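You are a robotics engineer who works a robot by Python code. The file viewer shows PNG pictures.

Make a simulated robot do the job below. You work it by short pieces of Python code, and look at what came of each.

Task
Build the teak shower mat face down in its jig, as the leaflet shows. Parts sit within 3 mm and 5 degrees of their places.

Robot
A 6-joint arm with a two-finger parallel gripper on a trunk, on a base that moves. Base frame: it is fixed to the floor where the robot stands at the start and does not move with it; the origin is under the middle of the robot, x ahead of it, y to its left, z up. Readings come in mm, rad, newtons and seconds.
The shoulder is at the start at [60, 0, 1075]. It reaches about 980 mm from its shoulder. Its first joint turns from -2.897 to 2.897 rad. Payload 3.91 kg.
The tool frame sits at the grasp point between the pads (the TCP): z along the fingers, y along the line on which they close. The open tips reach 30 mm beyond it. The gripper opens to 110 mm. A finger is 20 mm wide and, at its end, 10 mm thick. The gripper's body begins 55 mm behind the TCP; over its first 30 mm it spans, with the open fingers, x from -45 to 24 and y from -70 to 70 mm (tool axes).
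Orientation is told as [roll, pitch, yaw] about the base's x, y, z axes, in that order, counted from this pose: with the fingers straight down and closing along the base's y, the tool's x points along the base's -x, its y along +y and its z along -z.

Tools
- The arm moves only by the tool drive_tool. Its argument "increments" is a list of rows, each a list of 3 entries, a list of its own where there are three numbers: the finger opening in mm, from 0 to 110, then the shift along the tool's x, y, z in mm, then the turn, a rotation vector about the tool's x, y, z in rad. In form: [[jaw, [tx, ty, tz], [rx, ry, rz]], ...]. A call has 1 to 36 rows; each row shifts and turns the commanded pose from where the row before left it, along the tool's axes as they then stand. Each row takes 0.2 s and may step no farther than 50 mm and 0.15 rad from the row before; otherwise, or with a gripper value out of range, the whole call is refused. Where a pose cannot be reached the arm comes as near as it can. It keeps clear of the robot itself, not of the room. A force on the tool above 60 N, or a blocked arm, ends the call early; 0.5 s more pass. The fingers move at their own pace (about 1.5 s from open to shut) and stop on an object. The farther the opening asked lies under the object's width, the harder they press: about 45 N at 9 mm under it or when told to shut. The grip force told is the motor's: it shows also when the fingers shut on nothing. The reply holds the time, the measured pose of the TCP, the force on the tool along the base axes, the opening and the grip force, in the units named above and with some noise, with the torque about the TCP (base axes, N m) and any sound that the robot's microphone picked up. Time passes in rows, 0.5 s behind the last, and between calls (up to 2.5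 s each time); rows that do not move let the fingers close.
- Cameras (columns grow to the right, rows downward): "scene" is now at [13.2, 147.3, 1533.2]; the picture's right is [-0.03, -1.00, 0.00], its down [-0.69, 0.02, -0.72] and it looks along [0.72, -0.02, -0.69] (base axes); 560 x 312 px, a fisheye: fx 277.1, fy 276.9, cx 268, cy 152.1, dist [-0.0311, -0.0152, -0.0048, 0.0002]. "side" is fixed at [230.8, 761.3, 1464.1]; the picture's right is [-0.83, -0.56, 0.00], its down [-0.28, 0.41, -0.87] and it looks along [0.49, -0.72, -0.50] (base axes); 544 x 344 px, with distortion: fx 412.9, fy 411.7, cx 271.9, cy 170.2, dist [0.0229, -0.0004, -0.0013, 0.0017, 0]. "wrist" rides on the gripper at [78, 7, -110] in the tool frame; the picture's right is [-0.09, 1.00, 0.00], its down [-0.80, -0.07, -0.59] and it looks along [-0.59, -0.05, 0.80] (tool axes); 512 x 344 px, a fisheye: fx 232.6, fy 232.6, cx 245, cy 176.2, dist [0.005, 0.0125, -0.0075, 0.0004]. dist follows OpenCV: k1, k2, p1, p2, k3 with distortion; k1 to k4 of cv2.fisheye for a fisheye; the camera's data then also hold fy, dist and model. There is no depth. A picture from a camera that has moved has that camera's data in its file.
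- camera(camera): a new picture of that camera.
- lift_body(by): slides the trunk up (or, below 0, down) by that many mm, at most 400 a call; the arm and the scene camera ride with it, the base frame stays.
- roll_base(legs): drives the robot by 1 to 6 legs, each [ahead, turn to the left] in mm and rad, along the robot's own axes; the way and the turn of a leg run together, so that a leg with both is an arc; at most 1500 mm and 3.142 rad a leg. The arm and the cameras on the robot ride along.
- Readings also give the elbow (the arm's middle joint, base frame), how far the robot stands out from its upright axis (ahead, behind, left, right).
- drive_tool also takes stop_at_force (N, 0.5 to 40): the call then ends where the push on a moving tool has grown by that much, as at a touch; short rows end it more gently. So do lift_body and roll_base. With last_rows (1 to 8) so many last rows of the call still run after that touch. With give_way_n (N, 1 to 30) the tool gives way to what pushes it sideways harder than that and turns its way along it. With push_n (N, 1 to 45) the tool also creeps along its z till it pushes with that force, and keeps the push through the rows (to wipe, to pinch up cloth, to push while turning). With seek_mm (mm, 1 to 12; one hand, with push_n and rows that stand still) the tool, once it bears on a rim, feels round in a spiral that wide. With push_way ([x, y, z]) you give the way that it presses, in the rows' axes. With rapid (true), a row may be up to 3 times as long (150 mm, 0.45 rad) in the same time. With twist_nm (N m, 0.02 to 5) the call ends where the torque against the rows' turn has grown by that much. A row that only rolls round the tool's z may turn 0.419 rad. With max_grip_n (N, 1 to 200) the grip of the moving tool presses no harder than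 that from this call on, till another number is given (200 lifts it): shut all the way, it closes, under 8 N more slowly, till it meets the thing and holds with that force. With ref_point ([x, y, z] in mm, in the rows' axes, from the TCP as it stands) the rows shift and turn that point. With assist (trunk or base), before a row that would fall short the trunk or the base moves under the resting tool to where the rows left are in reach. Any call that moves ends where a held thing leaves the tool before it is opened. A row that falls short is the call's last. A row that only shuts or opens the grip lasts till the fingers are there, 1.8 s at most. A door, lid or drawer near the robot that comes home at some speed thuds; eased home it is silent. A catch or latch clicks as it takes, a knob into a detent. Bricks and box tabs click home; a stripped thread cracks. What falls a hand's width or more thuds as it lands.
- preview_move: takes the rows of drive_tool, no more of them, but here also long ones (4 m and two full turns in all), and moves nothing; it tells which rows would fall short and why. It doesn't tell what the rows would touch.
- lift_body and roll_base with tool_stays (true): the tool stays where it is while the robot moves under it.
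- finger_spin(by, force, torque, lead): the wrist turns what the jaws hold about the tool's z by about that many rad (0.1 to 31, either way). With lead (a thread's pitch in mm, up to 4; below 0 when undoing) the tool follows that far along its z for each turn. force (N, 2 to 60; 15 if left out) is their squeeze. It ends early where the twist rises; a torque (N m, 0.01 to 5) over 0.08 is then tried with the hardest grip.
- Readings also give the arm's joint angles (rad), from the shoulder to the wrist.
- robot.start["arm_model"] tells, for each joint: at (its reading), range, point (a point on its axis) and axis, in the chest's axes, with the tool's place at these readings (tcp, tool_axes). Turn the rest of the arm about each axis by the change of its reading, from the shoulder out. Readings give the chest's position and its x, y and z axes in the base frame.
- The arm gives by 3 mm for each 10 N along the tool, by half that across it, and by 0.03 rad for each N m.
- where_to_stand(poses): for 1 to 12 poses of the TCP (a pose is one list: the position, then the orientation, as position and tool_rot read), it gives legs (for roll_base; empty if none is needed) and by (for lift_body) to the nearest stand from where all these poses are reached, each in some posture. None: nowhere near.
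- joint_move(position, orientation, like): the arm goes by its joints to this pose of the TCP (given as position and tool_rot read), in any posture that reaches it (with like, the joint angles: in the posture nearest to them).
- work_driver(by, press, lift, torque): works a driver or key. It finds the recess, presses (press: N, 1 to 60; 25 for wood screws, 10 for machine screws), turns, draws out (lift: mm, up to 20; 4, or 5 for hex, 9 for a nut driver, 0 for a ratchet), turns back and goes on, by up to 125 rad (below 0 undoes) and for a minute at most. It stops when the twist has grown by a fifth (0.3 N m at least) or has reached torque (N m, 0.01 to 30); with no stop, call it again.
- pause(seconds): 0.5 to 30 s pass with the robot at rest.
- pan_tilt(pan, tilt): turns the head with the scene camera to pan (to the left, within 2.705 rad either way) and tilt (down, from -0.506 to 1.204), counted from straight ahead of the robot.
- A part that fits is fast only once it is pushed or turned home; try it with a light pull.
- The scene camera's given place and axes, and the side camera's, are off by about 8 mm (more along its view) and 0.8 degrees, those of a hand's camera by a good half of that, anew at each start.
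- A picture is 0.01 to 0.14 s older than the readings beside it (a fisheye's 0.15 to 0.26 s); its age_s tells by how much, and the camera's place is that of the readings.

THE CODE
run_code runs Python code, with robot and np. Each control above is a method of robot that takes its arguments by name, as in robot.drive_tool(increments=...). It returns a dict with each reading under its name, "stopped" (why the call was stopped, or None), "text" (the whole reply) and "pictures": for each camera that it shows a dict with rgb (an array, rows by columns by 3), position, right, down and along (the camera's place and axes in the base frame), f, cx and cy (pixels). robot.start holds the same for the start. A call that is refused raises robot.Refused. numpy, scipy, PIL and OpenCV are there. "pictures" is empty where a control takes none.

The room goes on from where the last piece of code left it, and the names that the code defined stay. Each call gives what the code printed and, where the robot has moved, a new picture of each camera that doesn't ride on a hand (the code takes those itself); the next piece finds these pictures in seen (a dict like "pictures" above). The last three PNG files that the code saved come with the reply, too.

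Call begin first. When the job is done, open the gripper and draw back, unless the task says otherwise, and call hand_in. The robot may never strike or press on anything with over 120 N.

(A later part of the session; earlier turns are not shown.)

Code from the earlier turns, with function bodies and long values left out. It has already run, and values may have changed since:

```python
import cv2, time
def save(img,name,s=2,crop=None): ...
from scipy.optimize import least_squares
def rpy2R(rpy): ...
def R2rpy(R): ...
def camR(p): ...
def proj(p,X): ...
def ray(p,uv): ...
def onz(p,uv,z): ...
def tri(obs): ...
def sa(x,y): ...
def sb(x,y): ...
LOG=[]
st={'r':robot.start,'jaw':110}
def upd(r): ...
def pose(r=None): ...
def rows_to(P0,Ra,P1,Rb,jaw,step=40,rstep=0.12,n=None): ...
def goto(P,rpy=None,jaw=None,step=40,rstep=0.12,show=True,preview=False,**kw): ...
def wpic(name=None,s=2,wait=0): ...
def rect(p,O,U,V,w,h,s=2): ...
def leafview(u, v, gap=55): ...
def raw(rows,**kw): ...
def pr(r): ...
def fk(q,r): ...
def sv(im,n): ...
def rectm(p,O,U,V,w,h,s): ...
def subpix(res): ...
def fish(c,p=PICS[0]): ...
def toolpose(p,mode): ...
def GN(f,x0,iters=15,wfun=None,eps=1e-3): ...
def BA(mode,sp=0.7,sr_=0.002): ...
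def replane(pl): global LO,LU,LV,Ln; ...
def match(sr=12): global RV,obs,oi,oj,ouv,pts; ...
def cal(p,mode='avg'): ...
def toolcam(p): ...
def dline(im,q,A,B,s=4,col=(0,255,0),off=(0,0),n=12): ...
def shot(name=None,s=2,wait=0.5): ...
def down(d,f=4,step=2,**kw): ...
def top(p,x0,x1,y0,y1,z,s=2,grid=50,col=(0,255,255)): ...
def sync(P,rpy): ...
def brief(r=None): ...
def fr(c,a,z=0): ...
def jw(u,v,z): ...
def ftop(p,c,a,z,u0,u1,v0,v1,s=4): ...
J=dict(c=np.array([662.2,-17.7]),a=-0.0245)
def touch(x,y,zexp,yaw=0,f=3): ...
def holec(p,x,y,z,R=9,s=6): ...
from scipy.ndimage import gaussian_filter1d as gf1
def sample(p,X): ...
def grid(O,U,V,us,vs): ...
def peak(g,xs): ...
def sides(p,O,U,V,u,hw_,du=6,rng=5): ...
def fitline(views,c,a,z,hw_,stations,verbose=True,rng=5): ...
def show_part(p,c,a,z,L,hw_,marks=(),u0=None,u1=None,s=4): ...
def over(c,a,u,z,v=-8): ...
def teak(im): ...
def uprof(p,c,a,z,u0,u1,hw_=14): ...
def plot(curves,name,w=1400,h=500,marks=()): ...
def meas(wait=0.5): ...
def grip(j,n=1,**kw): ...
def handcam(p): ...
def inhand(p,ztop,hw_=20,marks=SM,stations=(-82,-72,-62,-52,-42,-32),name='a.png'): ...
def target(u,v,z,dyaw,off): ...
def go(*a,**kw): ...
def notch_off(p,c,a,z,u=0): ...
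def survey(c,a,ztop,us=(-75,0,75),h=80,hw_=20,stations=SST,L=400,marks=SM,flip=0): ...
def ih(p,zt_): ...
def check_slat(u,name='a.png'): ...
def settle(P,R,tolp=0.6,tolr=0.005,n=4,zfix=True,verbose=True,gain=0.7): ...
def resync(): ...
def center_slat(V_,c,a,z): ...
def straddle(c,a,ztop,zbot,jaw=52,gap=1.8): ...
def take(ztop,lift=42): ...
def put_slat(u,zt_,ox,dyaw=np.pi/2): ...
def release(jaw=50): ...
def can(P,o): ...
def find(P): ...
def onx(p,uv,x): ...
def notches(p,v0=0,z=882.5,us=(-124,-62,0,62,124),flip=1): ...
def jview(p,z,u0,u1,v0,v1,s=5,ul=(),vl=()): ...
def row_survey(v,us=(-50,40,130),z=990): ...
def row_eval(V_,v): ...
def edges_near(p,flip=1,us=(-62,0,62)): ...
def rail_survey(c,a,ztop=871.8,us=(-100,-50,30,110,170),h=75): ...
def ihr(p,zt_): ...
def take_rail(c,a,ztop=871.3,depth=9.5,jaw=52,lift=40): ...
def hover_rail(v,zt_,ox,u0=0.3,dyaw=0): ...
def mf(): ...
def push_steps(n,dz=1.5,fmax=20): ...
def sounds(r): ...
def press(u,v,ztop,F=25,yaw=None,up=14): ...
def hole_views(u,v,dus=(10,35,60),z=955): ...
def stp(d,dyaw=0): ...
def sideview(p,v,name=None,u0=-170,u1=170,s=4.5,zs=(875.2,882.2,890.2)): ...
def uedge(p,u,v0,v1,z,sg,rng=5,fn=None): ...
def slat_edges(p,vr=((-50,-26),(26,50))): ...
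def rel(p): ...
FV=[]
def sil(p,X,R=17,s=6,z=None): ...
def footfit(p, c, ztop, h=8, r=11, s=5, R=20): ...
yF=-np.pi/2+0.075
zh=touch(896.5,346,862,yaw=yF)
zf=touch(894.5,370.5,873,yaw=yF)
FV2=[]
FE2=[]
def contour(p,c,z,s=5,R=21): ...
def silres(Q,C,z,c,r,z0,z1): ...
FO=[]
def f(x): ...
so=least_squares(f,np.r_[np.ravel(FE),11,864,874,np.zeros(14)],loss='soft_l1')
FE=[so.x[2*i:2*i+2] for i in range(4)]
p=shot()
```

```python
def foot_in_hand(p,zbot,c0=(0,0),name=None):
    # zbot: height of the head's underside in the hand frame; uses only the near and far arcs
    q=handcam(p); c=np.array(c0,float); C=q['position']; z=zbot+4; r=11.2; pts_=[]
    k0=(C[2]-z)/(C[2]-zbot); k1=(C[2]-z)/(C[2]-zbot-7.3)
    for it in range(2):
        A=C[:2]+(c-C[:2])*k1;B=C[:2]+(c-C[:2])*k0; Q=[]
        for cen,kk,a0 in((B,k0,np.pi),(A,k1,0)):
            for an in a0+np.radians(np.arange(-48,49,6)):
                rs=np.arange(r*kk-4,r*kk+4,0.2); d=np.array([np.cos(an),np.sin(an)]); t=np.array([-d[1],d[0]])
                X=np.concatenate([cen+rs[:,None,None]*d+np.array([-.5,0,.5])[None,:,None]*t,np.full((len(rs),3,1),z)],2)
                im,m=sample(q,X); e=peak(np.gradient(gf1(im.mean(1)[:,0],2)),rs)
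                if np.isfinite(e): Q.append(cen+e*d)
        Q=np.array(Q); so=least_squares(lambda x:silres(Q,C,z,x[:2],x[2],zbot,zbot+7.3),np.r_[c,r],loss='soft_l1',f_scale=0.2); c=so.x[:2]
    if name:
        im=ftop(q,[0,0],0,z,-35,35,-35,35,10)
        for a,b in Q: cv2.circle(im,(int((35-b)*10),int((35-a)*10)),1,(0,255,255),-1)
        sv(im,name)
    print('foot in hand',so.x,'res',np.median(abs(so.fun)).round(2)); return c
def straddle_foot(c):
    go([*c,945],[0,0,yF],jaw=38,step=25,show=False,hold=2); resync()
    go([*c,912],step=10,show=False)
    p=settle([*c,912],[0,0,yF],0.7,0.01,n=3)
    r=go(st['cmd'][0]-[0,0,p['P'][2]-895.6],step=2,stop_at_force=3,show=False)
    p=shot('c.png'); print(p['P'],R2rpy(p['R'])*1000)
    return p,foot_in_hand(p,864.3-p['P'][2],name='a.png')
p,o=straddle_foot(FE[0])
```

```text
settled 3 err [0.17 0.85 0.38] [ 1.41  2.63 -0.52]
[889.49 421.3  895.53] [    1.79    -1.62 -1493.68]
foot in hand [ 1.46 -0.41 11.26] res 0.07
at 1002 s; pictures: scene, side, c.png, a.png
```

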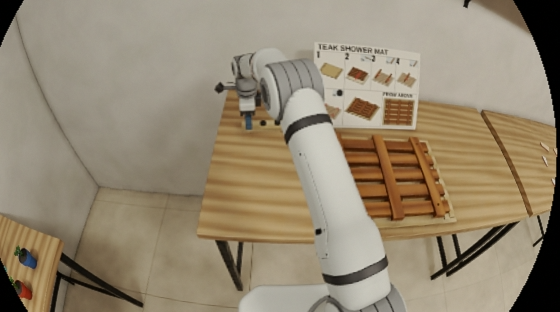

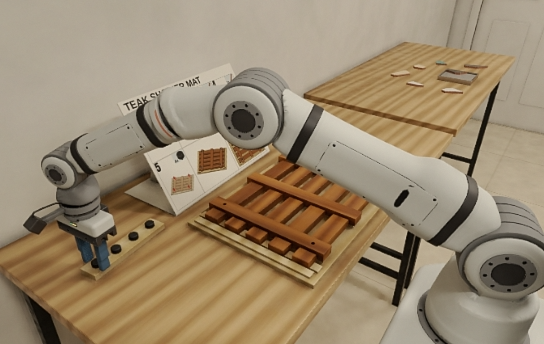

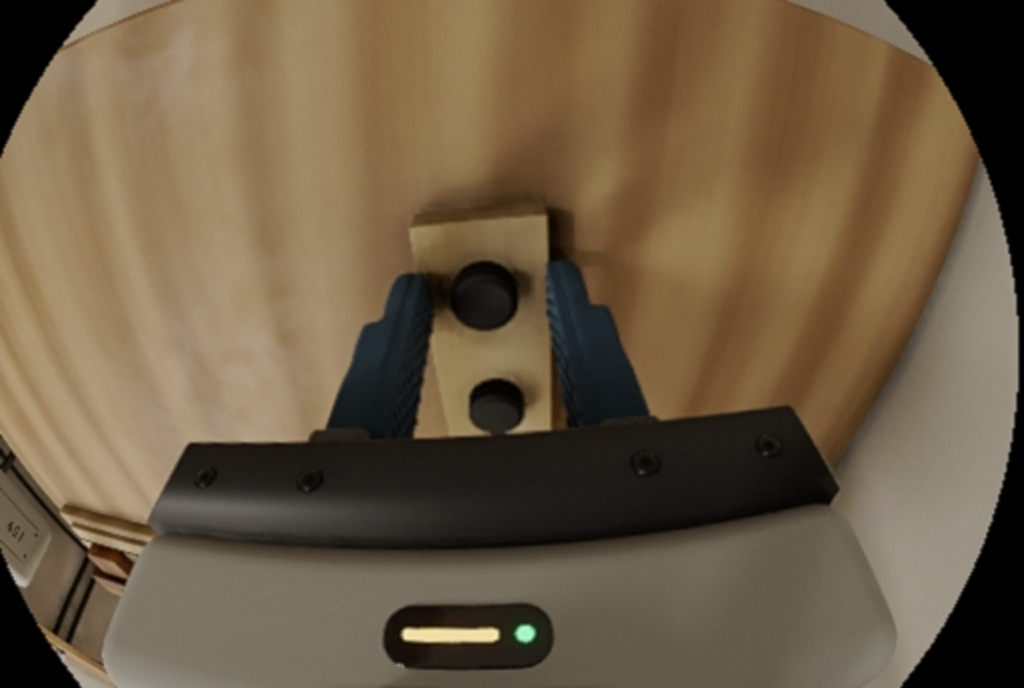

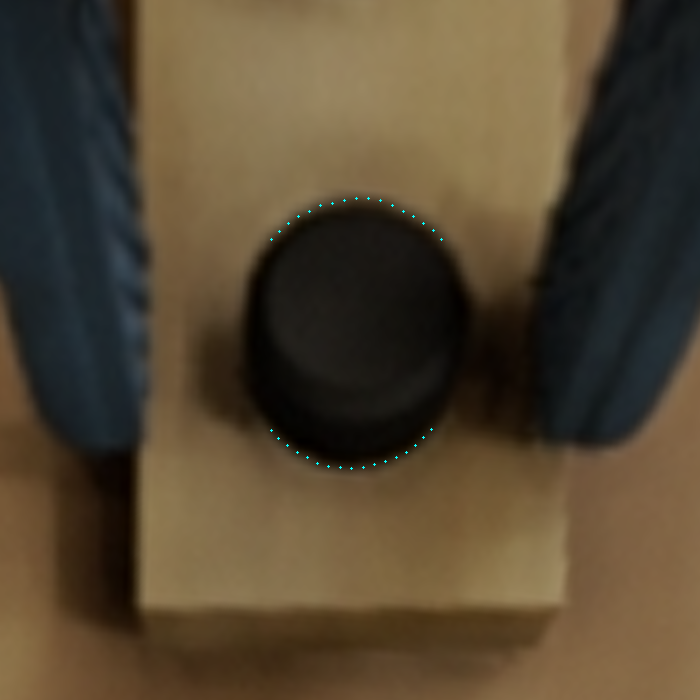

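```python
def take_foot(p,o):
    O,U,V=fr([0,0],yF)
    d=np.array([o[0],o[1]-0.7])
    if np.abs(d).max()>0.8:
        go(st['cmd'][0]+0.8*(d[0]*U+d[1]*V),step=1,show=False); p=shot(); o=foot_in_hand(p,864.3-p['P'][2],o)
    z0=p['P'][2]
    grip(0,2,max_grip_n=30); pg=shot(); zb=864.3-(pg['P'][2]+z0)/2; print(pg['P'],zb); o=foot_in_hand(pg,zb,o)
    r=go(st['cmd'][0]+[0,0,6],step=1.5,stop_at_force=12); assert not r['stopped']
    r=go(st['cmd'][0]+[0,0,16],step=2,stop_at_force=12); assert not r['stopped']
    go(st['cmd'][0]+[0,0,18],step=6,show=False)
    p=shot('c.png',wait=1); brief()
    return zb,o,p
zb,o,p=take_foot(p,o)
o2=foot_in_hand(p,zb,o,'a.png')
ps=robot.camera(camera='side')['pictures']['side']; save(ps['rgb'],'b.png',9,(60,200,180,295))
```

```text
foot in hand [ 0.74  0.85 11.31] res 0.07
t 1004.1 pos [888.6, 419.9, 895.3] rot [0.002, -0.003, -1.494] F [-0.2, 0.0, 0.7] T [-0.03, -0.01, 0.01] w 20.3 g 26.2 
    ['mean force: [-0.16, 0.0, 0.4]']
[888.88 419.58 895.76] -31.2549409846049
foot in hand [ 0.72  0.62 11.24] res 0.1
t 1005.8 pos [889.8, 418.5, 901.8] rot [0.002, -0.001, -1.494] F [0.1, -0.5, -0.9] T [-0.02, 0.01, -0.01] w 20.3 g 26.3 
t 1007.8 pos [887.8, 418.3, 916.3] rot [0.002, -0.001, -1.494] F [0.5, -0.6, -0.6] T [0.01, -0.02, 0.01] w 20.3 g 26.1 
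t 1009.6 pos [888.8, 419.1, 936.9] rot [0.002, -0.001, -1.494] F [-0.1, 0.2, -0.2] T [0.03, 0.02, -0.06] w 20.3 g 26.2 
    ['mean force: [-0.07, 0.08, 0.11]']
foot in hand [ 0.76  0.64 11.21] res 0.15
at 1010 s; pictures: scene, side, c.png, a.png, b.png
```

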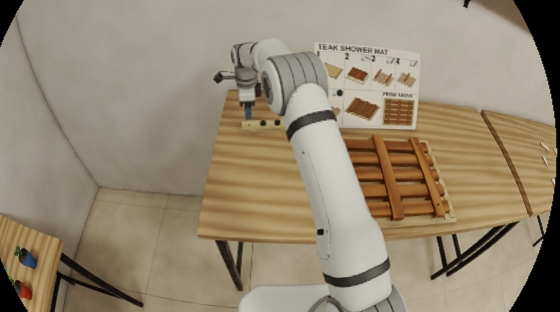

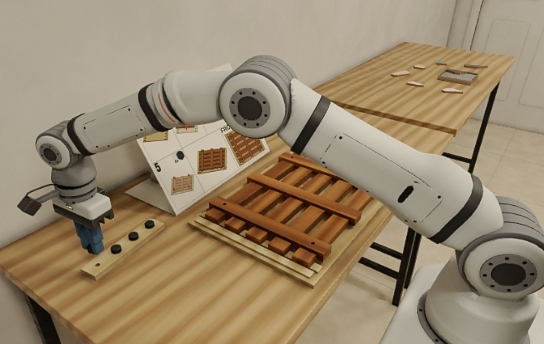

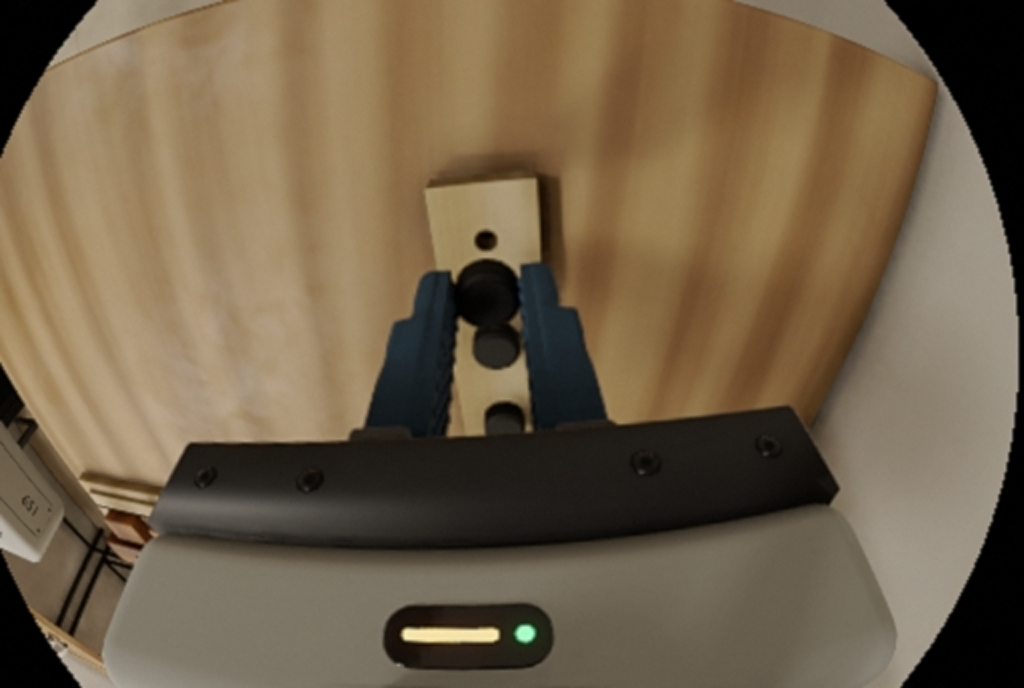

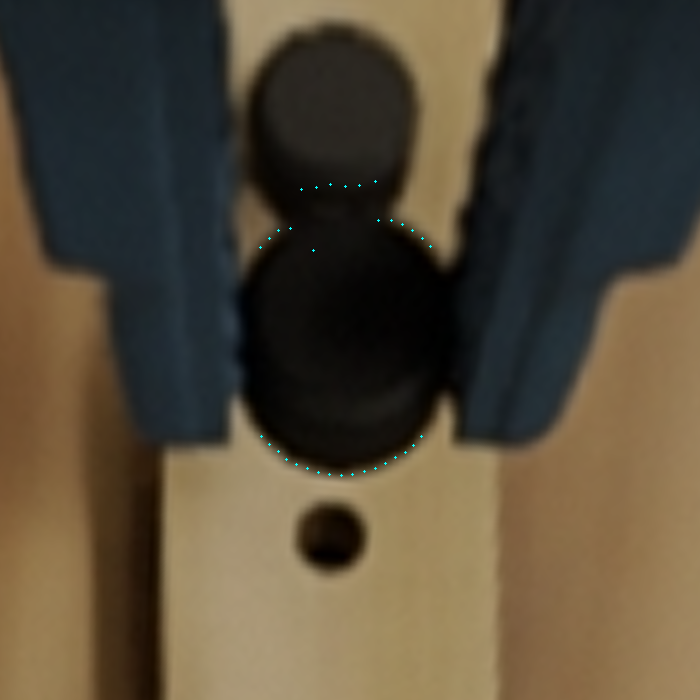

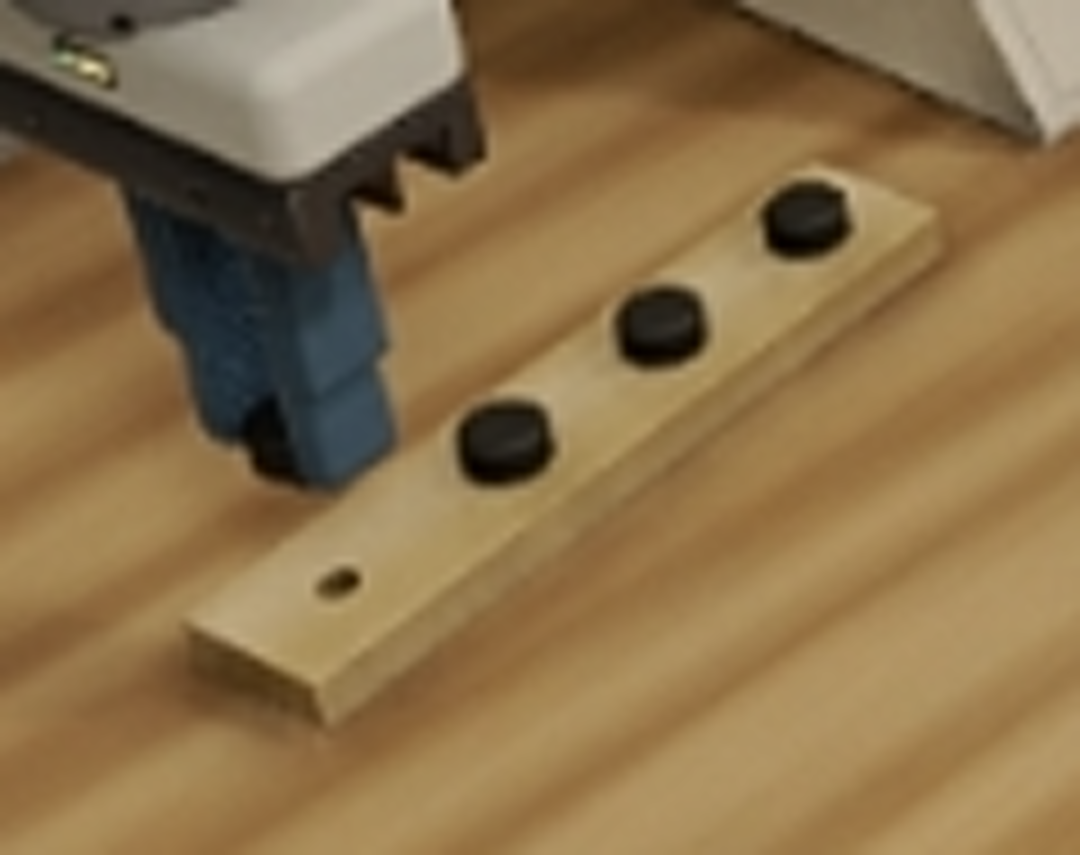

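```python
yP=J['a']-np.pi/2
def find_hole(p,X):
    Xh,d=holec(p,X[0],X[1],890.6,R=7.5); Xh,d=holec(p,Xh[0],Xh[1],890.6,R=6.5); return Xh,d
def hover_foot(u,v,zb,o):
    Hn=jw(u,v,890.6); O,U,V=fr([0,0],yP); off=o[0]*U+o[1]*V
    zc=890.2-zb+30
    go([st['cmd'][0][0],st['cmd'][0][1],zc+3],step=8,show=False)
    if st['cmd'][0][0]>830: go([800,st['cmd'][0][1]-40,zc+3],[0,0,yP],step=12,show=False)
    Hs=[]
    for du,z in((22,zc),(14,zc-8)):
        T=Hn-off+du*U; go([T[0],T[1],z],[0,0,yP],step=12,show=False); p=shot(); Xh,d=find_hole(p,Hn); Hs.append(Xh); print('hole',Xh,round(d,1),Xh-Hn)
    T=Hn-off; go([T[0],T[1],zc+10],step=8,show=False); p=shot('c.png'); Xh,d=find_hole(p,Hn); Hs.append(Xh); print('hole',Xh,round(d,1),Xh-Hn)
    sv(top(p,Hn[0]-30,Hn[0]+30,Hn[1]-30,Hn[1]+30,890.6,10,10),'a.png')
    Hm=np.mean(Hs,0); return Hm-off
T=hover_foot(124,150,zb,o); print(T)
```

```text
hole [790.09 129.01 890.6 ] 8.1 [ 0.26 -0.21  0.  ]
hole [789.85 128.76 890.6 ] 7.9 [ 0.01 -0.46  0.  ]
hole [790.48 128.18 890.6 ] 8.0 [ 0.65 -1.04  0.  ]
[789.54 129.38 890.6 ]
at 1021 s; pictures: scene, side, c.png, a.png
```

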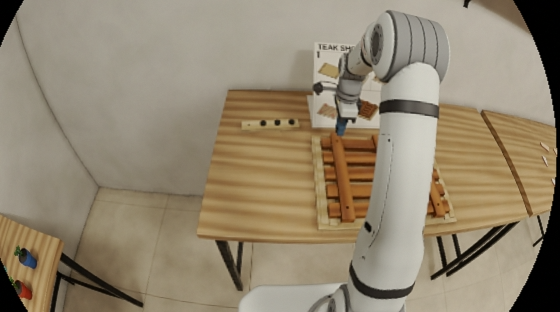

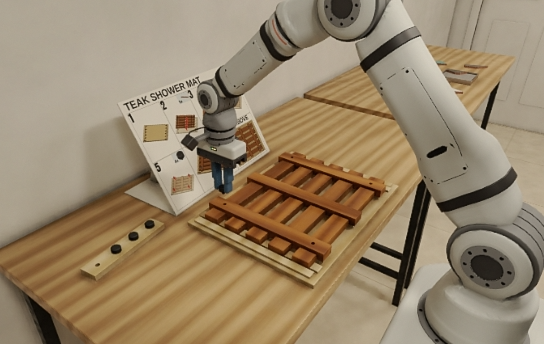

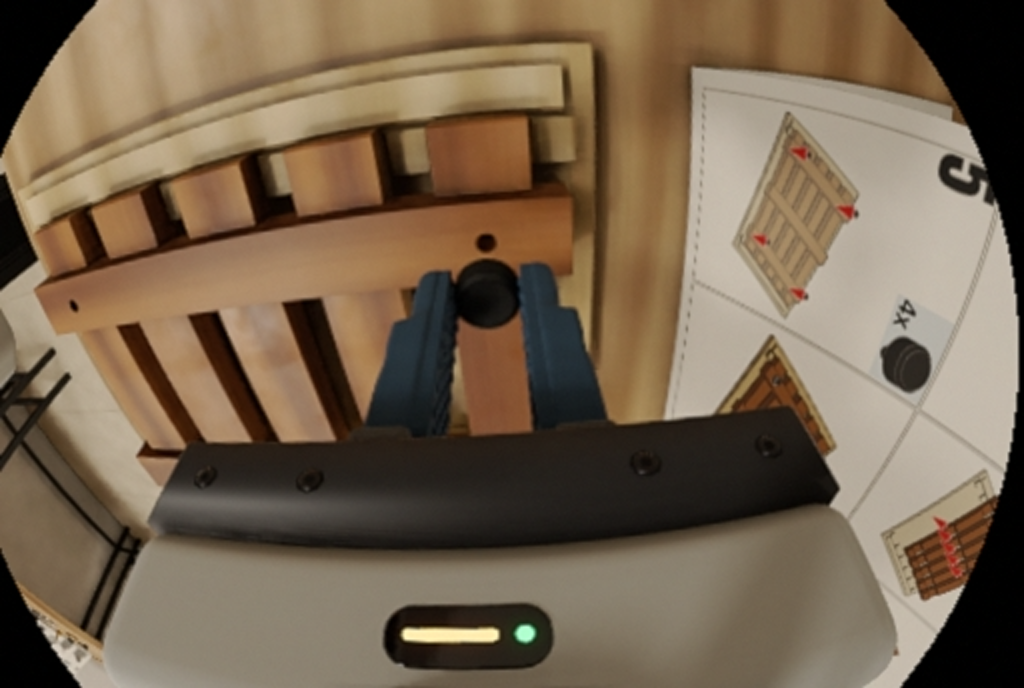

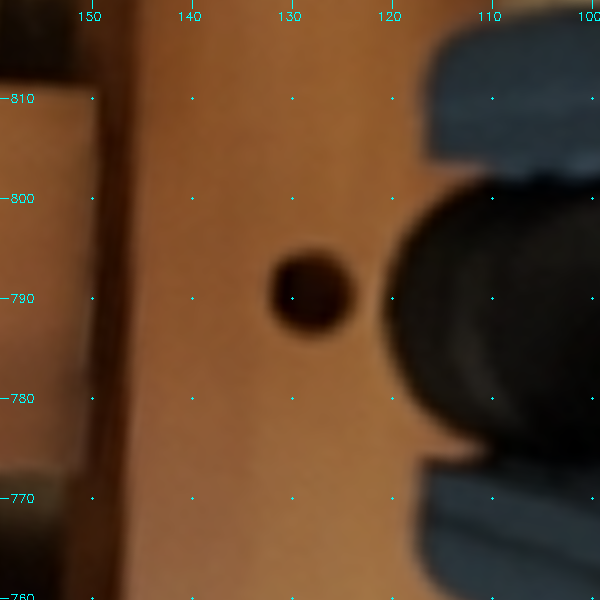

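```python
def enter_foot(T,zb):
    zs=890.2-zb
    go([T[0],T[1],zs+16],step=6,show=False)
    p=settle([T[0],T[1],zs+16],[0,0,yP],0.45,0.01,n=5)
    r=go(st['cmd'][0]-[0,0,19],step=1,stop_at_force=4,show=False); s=sounds(r)
    F=mf(); p=cal(wpic()); print('gap to home',round(p['P'][2]-zs,1),'xy err',p['P'][:2]-T[:2],'F',F,s); return p
p=enter_foot(T,zb)
ps=robot.camera(camera='side')['pictures']['side']; save(ps['rgb'],'b.png',10,(185,155,275,235))
```

```text
settled 3 err [ 0.18 -0.36  0.07] [-0.75 -1.06 -2.45]
t 1028.6 pos [789.5, 129.0, 928.7] rot [-0.001, -0.001, -1.591] F [-0.5, -0.4, -0.7] T [0.02, 0.01, 0.02] w 20.3 g 26.8 STOP: stopped in row 11: the force on the tool changed by as much as was asked; the commanded pose now lies on the row's line, as far along as the tool got
gap to home 8.9 xy err [ 0.06 -0.26] F [-0.28 -1.73 -0.47] []
at 1029 s; pictures: scene, side, b.png
```

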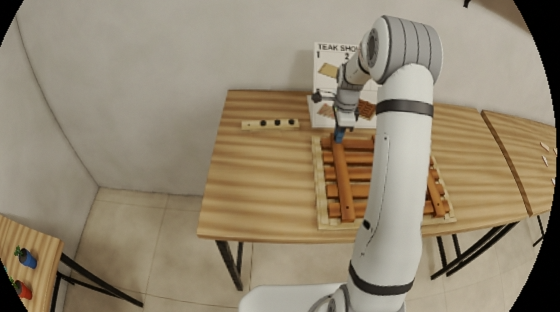

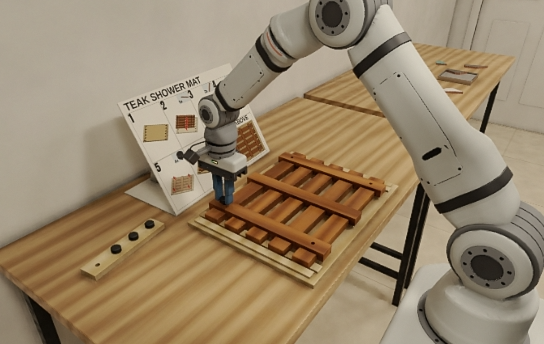

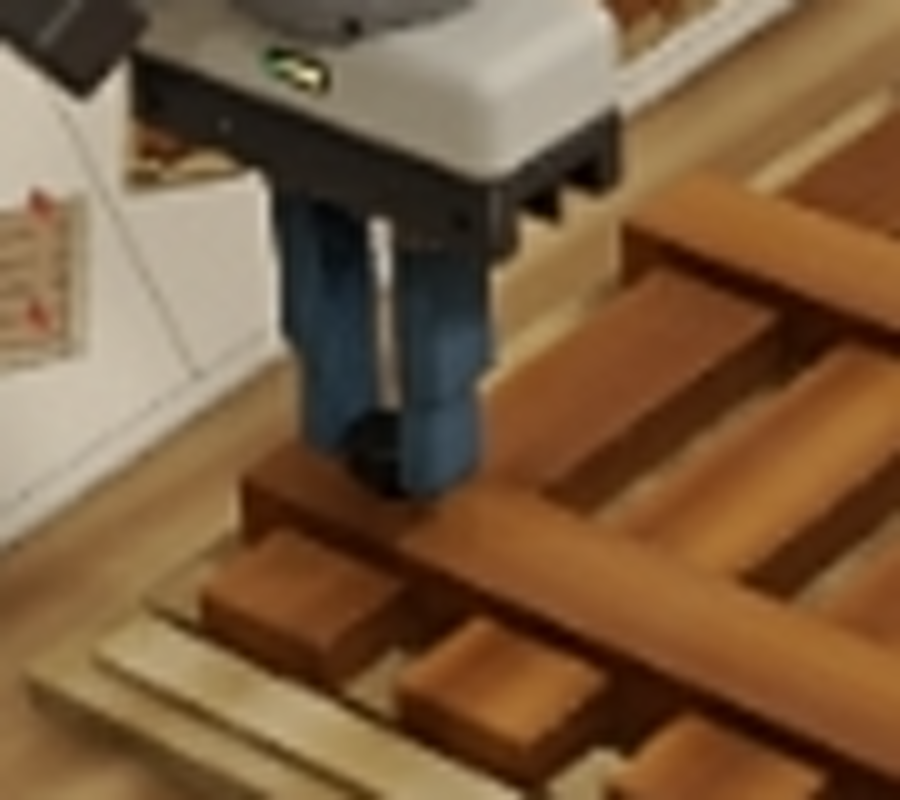

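```python
p,F=stp([0,-0.5,0])
for i in range(10):
    p,F=stp([np.clip(F[0]/6.7,-.4,.4)*(abs(F[0])>1),np.clip(F[1]/6.7,-.4,.4)*(abs(F[1])>1),-1.5])
    if F[2]>12: break
print('gap',p['P'][2]+zb-890.2); foot_in_hand(p,zb,o,'a.png')
```

```text
cmd [787.97 129.31 928.7 ] [789.04 128.7  930.42] [    1.3     -0.92 -1592.79] F [ 1.1  -1.41 -0.14] T [-0.01, -0.07, -0.01] []
cmd [788.14 129.1  927.2 ] [789.1  128.94 927.9 ] [    0.09    -0.57 -1592.94] F [-0.15 -0.47  0.2 ] T [-0.02, 0.0, 0.01] []
cmd [788.14 129.1  925.7 ] [789.28 129.09 926.99] [    0.74    -1.09 -1592.48] F [ 0.25 -0.28  0.04] T [-0.02, 0.02, 0.01] []
cmd [788.14 129.1  924.2 ] [790.31 129.31 925.52] [    0.7     -0.84 -1591.99] F [-0.02 -0.37  0.  ] T [0.02, 0.01, 0.0] []
cmd [788.14 129.1  922.7 ] [789.71 129.09 923.33] [    0.49    -1.02 -1591.09] F [ 0.19  0.11 -0.02] T [0.0, -0.02, 0.04] []
cmd [788.14 129.1  921.2 ] [789.4  129.39 922.03] [   -0.2      0.33 -1591.53] F [-0.32 -0.01  0.13] T [0.01, -0.04, 0.02] []
cmd [788.14 129.1  919.7 ] [789.49 129.38 921.74] [    0.19     0.24 -1591.55] F [0.39 0.12 2.1 ] T [-0.03, 0.0, 0.0] []
cmd [788.14 129.1  918.2 ] [789.5  128.5  922.17] [    1.9     -3.27 -1592.28] F [-0.95 -2.42  7.22] T [-0.06, -0.02, 0.01] ['heard: snap']
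cmd [788.14 128.74 916.7 ] [789.49 128.51 922.15] [    3.2     -0.31 -1591.78] F [-0.96 -0.09 11.77] T [-0.02, 0.04, -0.01] []
cmd [788.14 128.74 915.2 ] [789.56 128.41 922.14] [    3.45    -0.28 -1591.78] F [-1.23 -0.15 13.8 ] T [0.05, 0.01, -0.01] []
gap 0.6887821999596326
foot in hand [ 0.75  0.67 11.35] res 0.1
at 1043 s; pictures: scene, side, a.png
```

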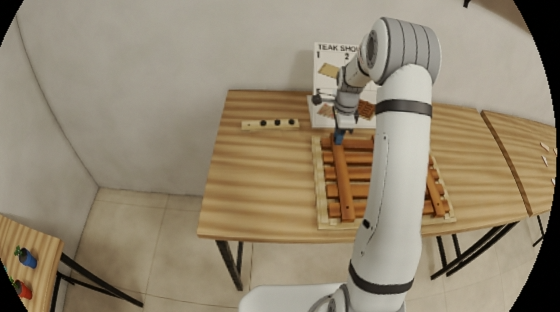

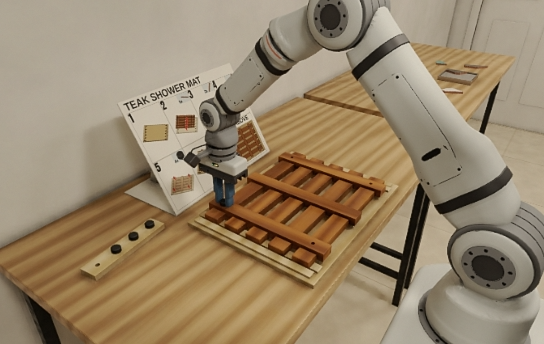

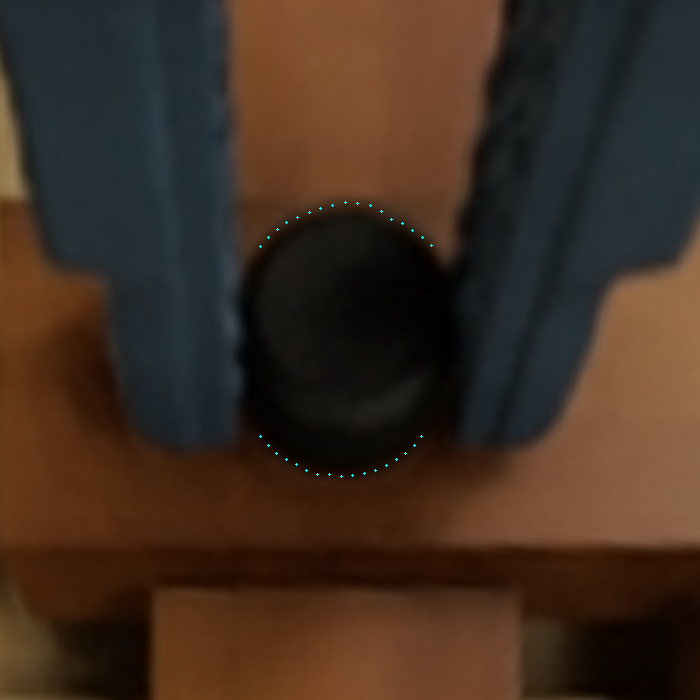

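```python
def leave_foot(p):
    go([*st['cmd'][0][:2],p['P'][2]],step=2,show=False)
    grip(36,2); go(st['cmd'][0]+[0,0,36],step=6,show=False)
leave_foot(p)
for r in LOG:
    if 'heard' in r['text']: print(r['t'],[l for l in r['text'].split('\n') if 'heard' in l])
go([820,300,960],step=25,show=False)
p,o=straddle_foot(FE[1])
zb,o,p=take_foot(p,o)
```

```text
t 1045.2 pos [789.8, 129.0, 922.5] rot [0.002, -0.001, -1.591] F [0.5, 0.9, -0.1] T [0.01, -0.03, 0.0] w 35.4 g 0.0 
    ['mean force: [-0.49, 0.2, -0.06]']
1039.6 ['heard: snap']
settled 1 err [ 0.43  0.02 -0.42] [ 0.9  -1.59  4.59]
[892.68 370.32 894.4 ] [   -1.44     0.06 -1499.92]
foot in hand [ 1.51  0.25 11.25] res 0.05
foot in hand [-0.58 -0.1  11.27] res 0.05
t 1058.9 pos [892.5, 368.6, 893.8] rot [-0.003, -0.002, -1.501] F [0.0, 0.4, 0.4] T [-0.01, -0.01, 0.01] w 20.7 g 26.6 
    ['mean force: [0.03, -0.11, -0.06]']
[894.01 368.97 894.33] -30.389683973121464
foot in hand [-0.02  0.53 11.3 ] res 0.07
t 1060.5 pos [892.4, 369.1, 901.4] rot [-0.003, -0.002, -1.501] F [-1.0, 0.2, -0.3] T [-0.01, -0.01, 0.01] w 20.7 g 26.5 
t 1062.5 pos [892.0, 367.0, 917.4] rot [-0.003, 0.0, -1.501] F [1.1, -0.9, 0.4] T [-0.01, 0.0, 0.01] w 20.7 g 26.0 
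t 1064.5 pos [892.4, 367.2, 933.4] rot [-0.003, -0.002, -1.501] F [-0.9, -0.2, 0.2] T [-0.01, 0.02, 0.0] w 20.7 g 26.6 
    ['mean force: [0.46, 0.07, 0.2]']
at 1064 s; pictures: scene, side, a.png, c.png
```

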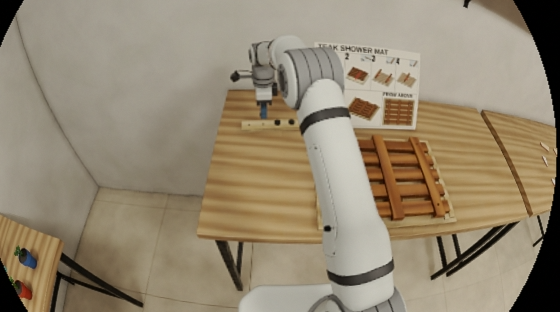

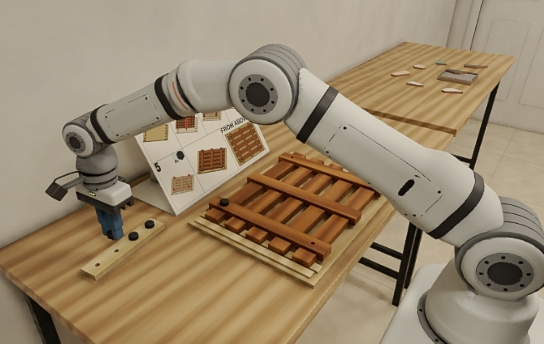

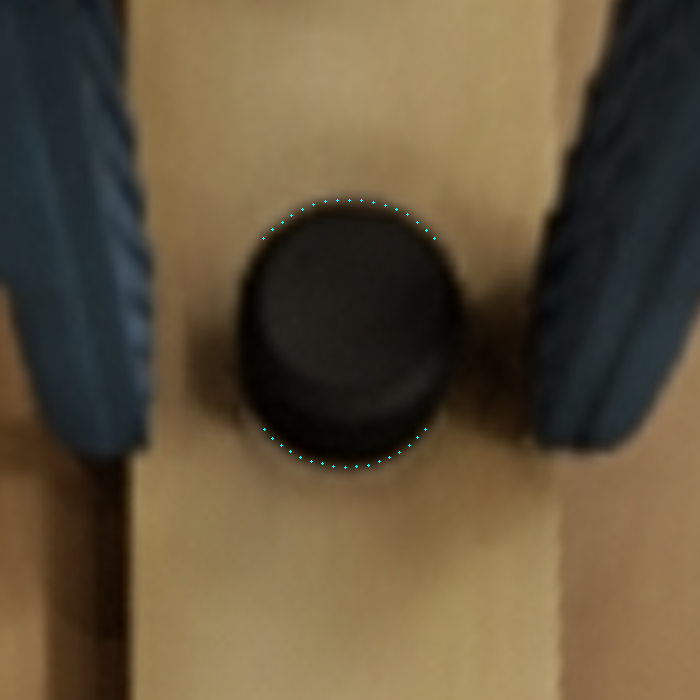

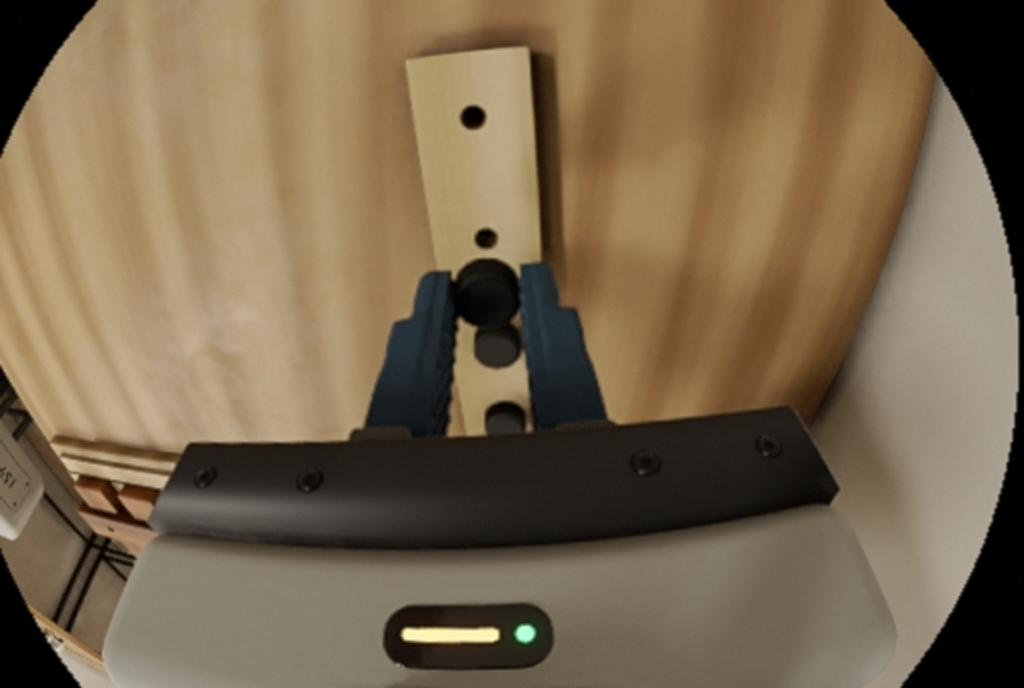

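```python
def seat_foot(zb,n=14):
    snapped=False; F=mf(); zprev=None
    for i in range(n):
        k=len(LOG)
        p,F=stp([np.clip(F[0]/6.7,-.4,.4)*(abs(F[0])>0.9),np.clip(F[1]/6.7,-.4,.4)*(abs(F[1])>0.9),-1.5])
        snapped|=any('snap' in r['text'] for r in LOG[k:]); gap=p['P'][2]+zb-890.2
        if (gap>3 and F[2]>7) or F[2]>13: break
    print('gap',round(gap,1),'snapped',snapped); return p,gap,snapped
T=hover_foot(124,-150,zb,o); print(T)
p=enter_foot(T,zb)
p,gap,sn=seat_foot(zb); foot_in_hand(p,zb,o,'a.png')
```

```text
hole [ 783.12 -171.82  890.6 ] 8.1 [ 0.64 -1.13  0.  ]
hole [ 783.79 -172.75  890.6 ] 9.0 [ 1.3  -2.06  0.  ]
hole [ 782.5  -175.27  890.6 ] 11.7 [ 0.01 -4.57  0.  ]
[ 782.61 -173.28  890.6 ]
settled 2 err [ 0.05 -0.17  0.36] [-1.24  2.65 -4.36]
t 1087.0 pos [782.4, -172.6, 927.6] rot [0.001, 0.003, -1.59] F [-0.1, -0.7, -0.1] T [0.01, 0.01, 0.0] w 20.7 g 26.6 STOP: stopped in row 12: the force on the tool changed by as much as was asked; the commanded pose now lies on the row's line, as far along as the tool got
gap to home 7.4 xy err [0.87 0.87] F [-0.16  0.27  0.11] []
cmd [ 780.9  -175.41  926.1 ] [ 783.67 -172.81  926.13] [    0.66     1.37 -1590.66] F [-0.42 -0.24 -0.12] T [-0.02, 0.01, 0.0] []
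cmd [ 780.9  -175.41  924.6 ] [ 783.03 -172.87  925.6 ] [    1.63     0.41 -1589.98] F [-0.43 -0.12  0.09] T [0.01, 0.05, 0.02] []
cmd [ 780.9  -175.41  923.1 ] [ 783.32 -173.44  922.62] [    0.81     0.21 -1590.26] F [-0.75  0.   -0.1 ] T [-0.03, 0.0, -0.01] []
cmd [ 780.9  -175.41  921.6 ] [ 783.44 -173.27  921.58] [    1.2      1.33 -1590.48] F [-0.73 -0.14  0.06] T [0.0, 0.03, -0.01] []
cmd [ 780.9  -175.41  920.1 ] [ 782.86 -173.31  920.84] [    1.36     0.51 -1589.83] F [-0.59  0.18 -0.07] T [0.03, 0.04, -0.01] []
cmd [ 780.9  -175.41  918.6 ] [ 782.4  -172.55  920.41] [    1.11     0.99 -1591.82] F [-0.79  0.42  3.37] T [-0.03, 0.0, 0.0] ['heard: snap']
cmd [ 780.9  -175.41  917.1 ] [ 782.4  -172.57  920.32] [    2.51     0.84 -1590.27] F [-0.87  0.09  6.56] T [0.02, 0.03, -0.05] []
cmd [ 780.9  -175.41  915.6 ] [ 782.42 -172.58  920.33] [    2.74     0.74 -1590.28] F [-0.6   0.58  8.14] T [0.02, 0.01, 0.0] []
cmd [ 780.9  -175.41  914.1 ] [ 782.95 -172.82  920.58] [    4.      -0.59 -1591.89] F [-0.77  0.6  11.52] T [0.01, 0.04, -0.03] []
cmd [ 780.9  -175.41  912.6 ] [ 782.92 -172.84  920.54] [    4.18    -0.78 -1591.95] F [-0.8   0.51 15.65] T [0.06, 0.08, 0.0] []
gap -0.0 snapped True
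foot in hand [-0.12  0.56 11.34] res 0.05
at 1103 s; pictures: scene, side, c.png, a.png
```

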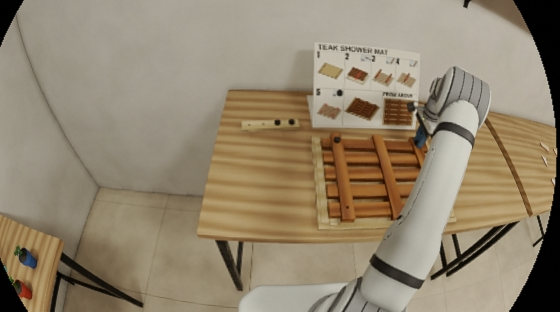

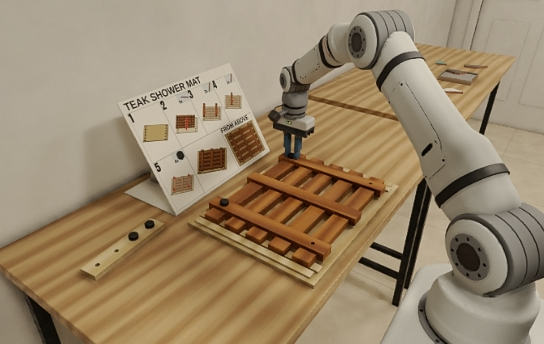

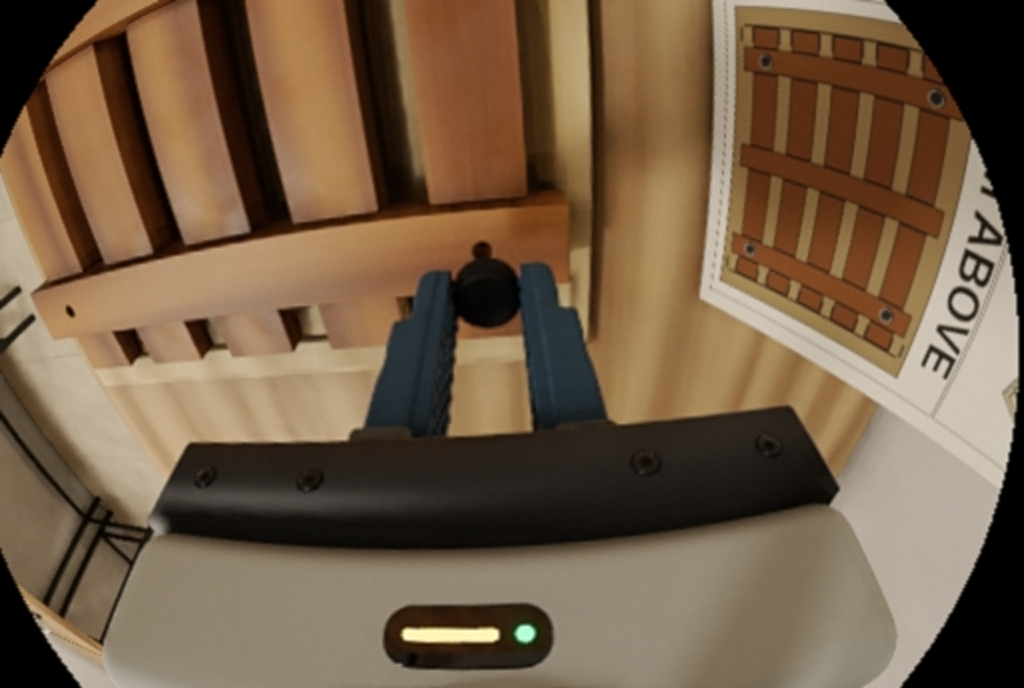

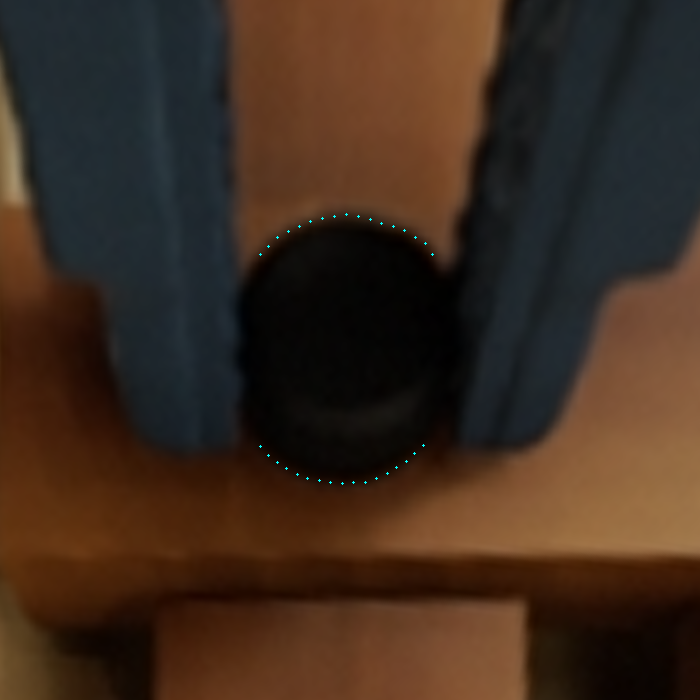

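```python
def hover_foot(u,v,zb,o):
    Hn=jw(u,v,890.6); O,U,V=fr([0,0],yP); off=o[0]*U+o[1]*V
    zc=890.2-zb+30
    go([st['cmd'][0][0],st['cmd'][0][1],zc+3],step=8,show=False)
    if st['cmd'][0][0]>830: go([800,st['cmd'][0][1]-20,zc+3],[0,0,yP],step=12,show=False)
    Hs=[]
    for du,z in((36,zc),(28,zc),(20,zc)):
        T=Hn-off+du*U; go([T[0],T[1],z],[0,0,yP],step=12,show=False); p=shot(); Xh,d=find_hole(p,Hn); print('hole',Xh,round(d,1),Xh-Hn)
        if 7.2<d<8.6: Hs.append(Xh)
    save(p['rgb'],'c.png')
    Hm=np.mean(Hs,0); assert np.linalg.norm(Hm-Hn)<3
    T=Hm-off; go([T[0],T[1],zc],step=8,show=False); return T
leave_foot(p)
go([790,100,965],step=25,show=False); go([820,290,965],step=25,show=False)
p,o=straddle_foot(FE[2])
zb,o,p=take_foot(p,o)
T=hover_foot(-124,-150,zb,o); print(T)
p=enter_foot(T,zb)
p,gap,sn=seat_foot(zb); foot_in_hand(p,zb,o,'a.png')
```

```text
t 1104.7 pos [782.2, -173.5, 920.7] rot [0.002, 0.0, -1.592] F [-0.1, 1.1, 0.2] T [-0.01, -0.01, -0.02] w 35.8 g 0.0 
    ['mean force: [0.15, 0.07, -0.16]']
settled 2 err [-0.68  0.45  1.12] [2.41 3.77 1.84]
[897.93 320.07 895.75] [    3.75    -2.98 -1498.02]
foot in hand [ 1.19 -0.8  11.31] res 0.04
foot in hand [ 0.38  0.08 11.33] res 0.05
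t 1121.5 pos [896.6, 319.0, 895.8] rot [0.004, -0.004, -1.497] F [0.1, -0.7, 0.6] T [-0.02, -0.02, 0.0] w 20.3 g 26.5 
    ['mean force: [0.17, -0.08, 0.32]']
[896.45 318.64 896.05] -31.565597135599205
foot in hand [ 0.49  0.61 11.28] res 0.04
t 1123.2 pos [896.1, 318.9, 901.0] rot [0.002, -0.004, -1.497] F [0.2, 0.0, -0.3] T [0.0, 0.0, 0.01] w 20.3 g 26.5 
t 1125.2 pos [897.0, 317.5, 917.3] rot [0.002, -0.003, -1.497] F [0.1, 0.7, -0.2] T [0.0, -0.04, 0.01] w 20.3 g 26.1 
t 1127.1 pos [897.8, 319.2, 934.5] rot [0.002, -0.003, -1.497] F [0.1, 0.4, -0.8] T [0.05, 0.02, 0.03] w 20.3 g 26.3 
    ['mean force: [0.06, 0.18, 0.06]']
hole [ 535.66 -165.1   890.6 ] 7.9 [ 1.09 -0.48  0.  ]
hole [ 535.43 -164.76  890.6 ] 8.1 [ 0.87 -0.14  0.  ]
hole [ 536.1  -164.68  890.6 ] 8.3 [ 1.54 -0.06  0.  ]
[ 535.13 -164.34  890.6 ]
settled 3 err [-0.45 -0.16  0.03] [ 1.39 -3.06  2.14]
t 1151.3 pos [535.6, -164.4, 930.6] rot [-0.003, -0.001, -1.597] F [0.0, -0.5, 0.9] T [0.01, 0.02, 0.0] w 20.3 g 25.7 STOP: stopped in row 10: the force on the tool changed by as much as was asked; the commanded pose now lies on the row's line, as far along as the tool got
gap to home 9.6 xy err [0.41 0.45] F [-0.11 -0.21  1.43] []
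cmd [ 533.99 -164.98  929.1 ] [ 535.63 -163.9   931.05] [   -3.03    -1.68 -1597.41] F [-0.5   0.04  5.4 ] T [0.03, 0.01, -0.01] []
cmd [ 533.99 -164.98  927.6 ] [ 535.84 -164.85  929.71] [   -3.14    -3.02 -1597.03] F [-0.25 -0.46  6.46] T [-0.04, 0.03, -0.02] []
cmd [ 533.99 -164.98  926.1 ] [ 536.17 -164.32  927.  ] [   -3.75    -2.79 -1597.16] F [-0.21 -2.92  0.55] T [-0.1, -0.05, 0.0] []
cmd [ 533.99 -165.38  924.6 ] [ 535.4  -164.63  925.43] [   -2.67    -4.85 -1598.03] F [-0.34 -2.96  1.09] T [-0.06, 0.07, -0.04] []
cmd [ 533.99 -165.78  923.1 ] [ 535.71 -164.94  923.55] [   -3.2     -4.45 -1597.87] F [-0.73 -2.9   0.94] T [-0.12, 0.02, -0.03] []
cmd [ 533.99 -166.18  921.6 ] [ 535.12 -164.85  921.48] [   -4.42    -1.76 -1596.96] F [-0.06 -0.8   0.17] T [0.01, 0.06, 0.01] []
cmd [ 533.99 -166.18  920.1 ] [ 534.39 -165.87  920.95] [   -2.19    -1.82 -1597.61] F [-1.31 -0.73  2.74] T [-0.04, -0.01, 0.06] ['heard: snap']
cmd [ 533.79 -166.18  918.6 ] [ 534.37 -165.85  920.95] [   -0.97    -3.53 -1597.63] F [-0.78 -2.38  7.62] T [0.0, -0.02, -0.04] []
cmd [ 533.79 -166.54  917.1 ] [ 534.33 -165.87  920.95] [   -0.96    -1.81 -1597.49] F [-1.01  0.47 10.17] T [0.05, -0.02, -0.01] []
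cmd [ 533.64 -166.54  915.6 ] [ 534.35 -165.94  920.91] [   -0.82    -1.98 -1597.44] F [-1.    0.82 14.79] T [0.05, 0.01, -0.03] []
gap -0.9 snapped True
foot in hand [ 0.34  0.5  11.39] res 0.08
at 1167 s; pictures: scene, side, c.png, a.png
```

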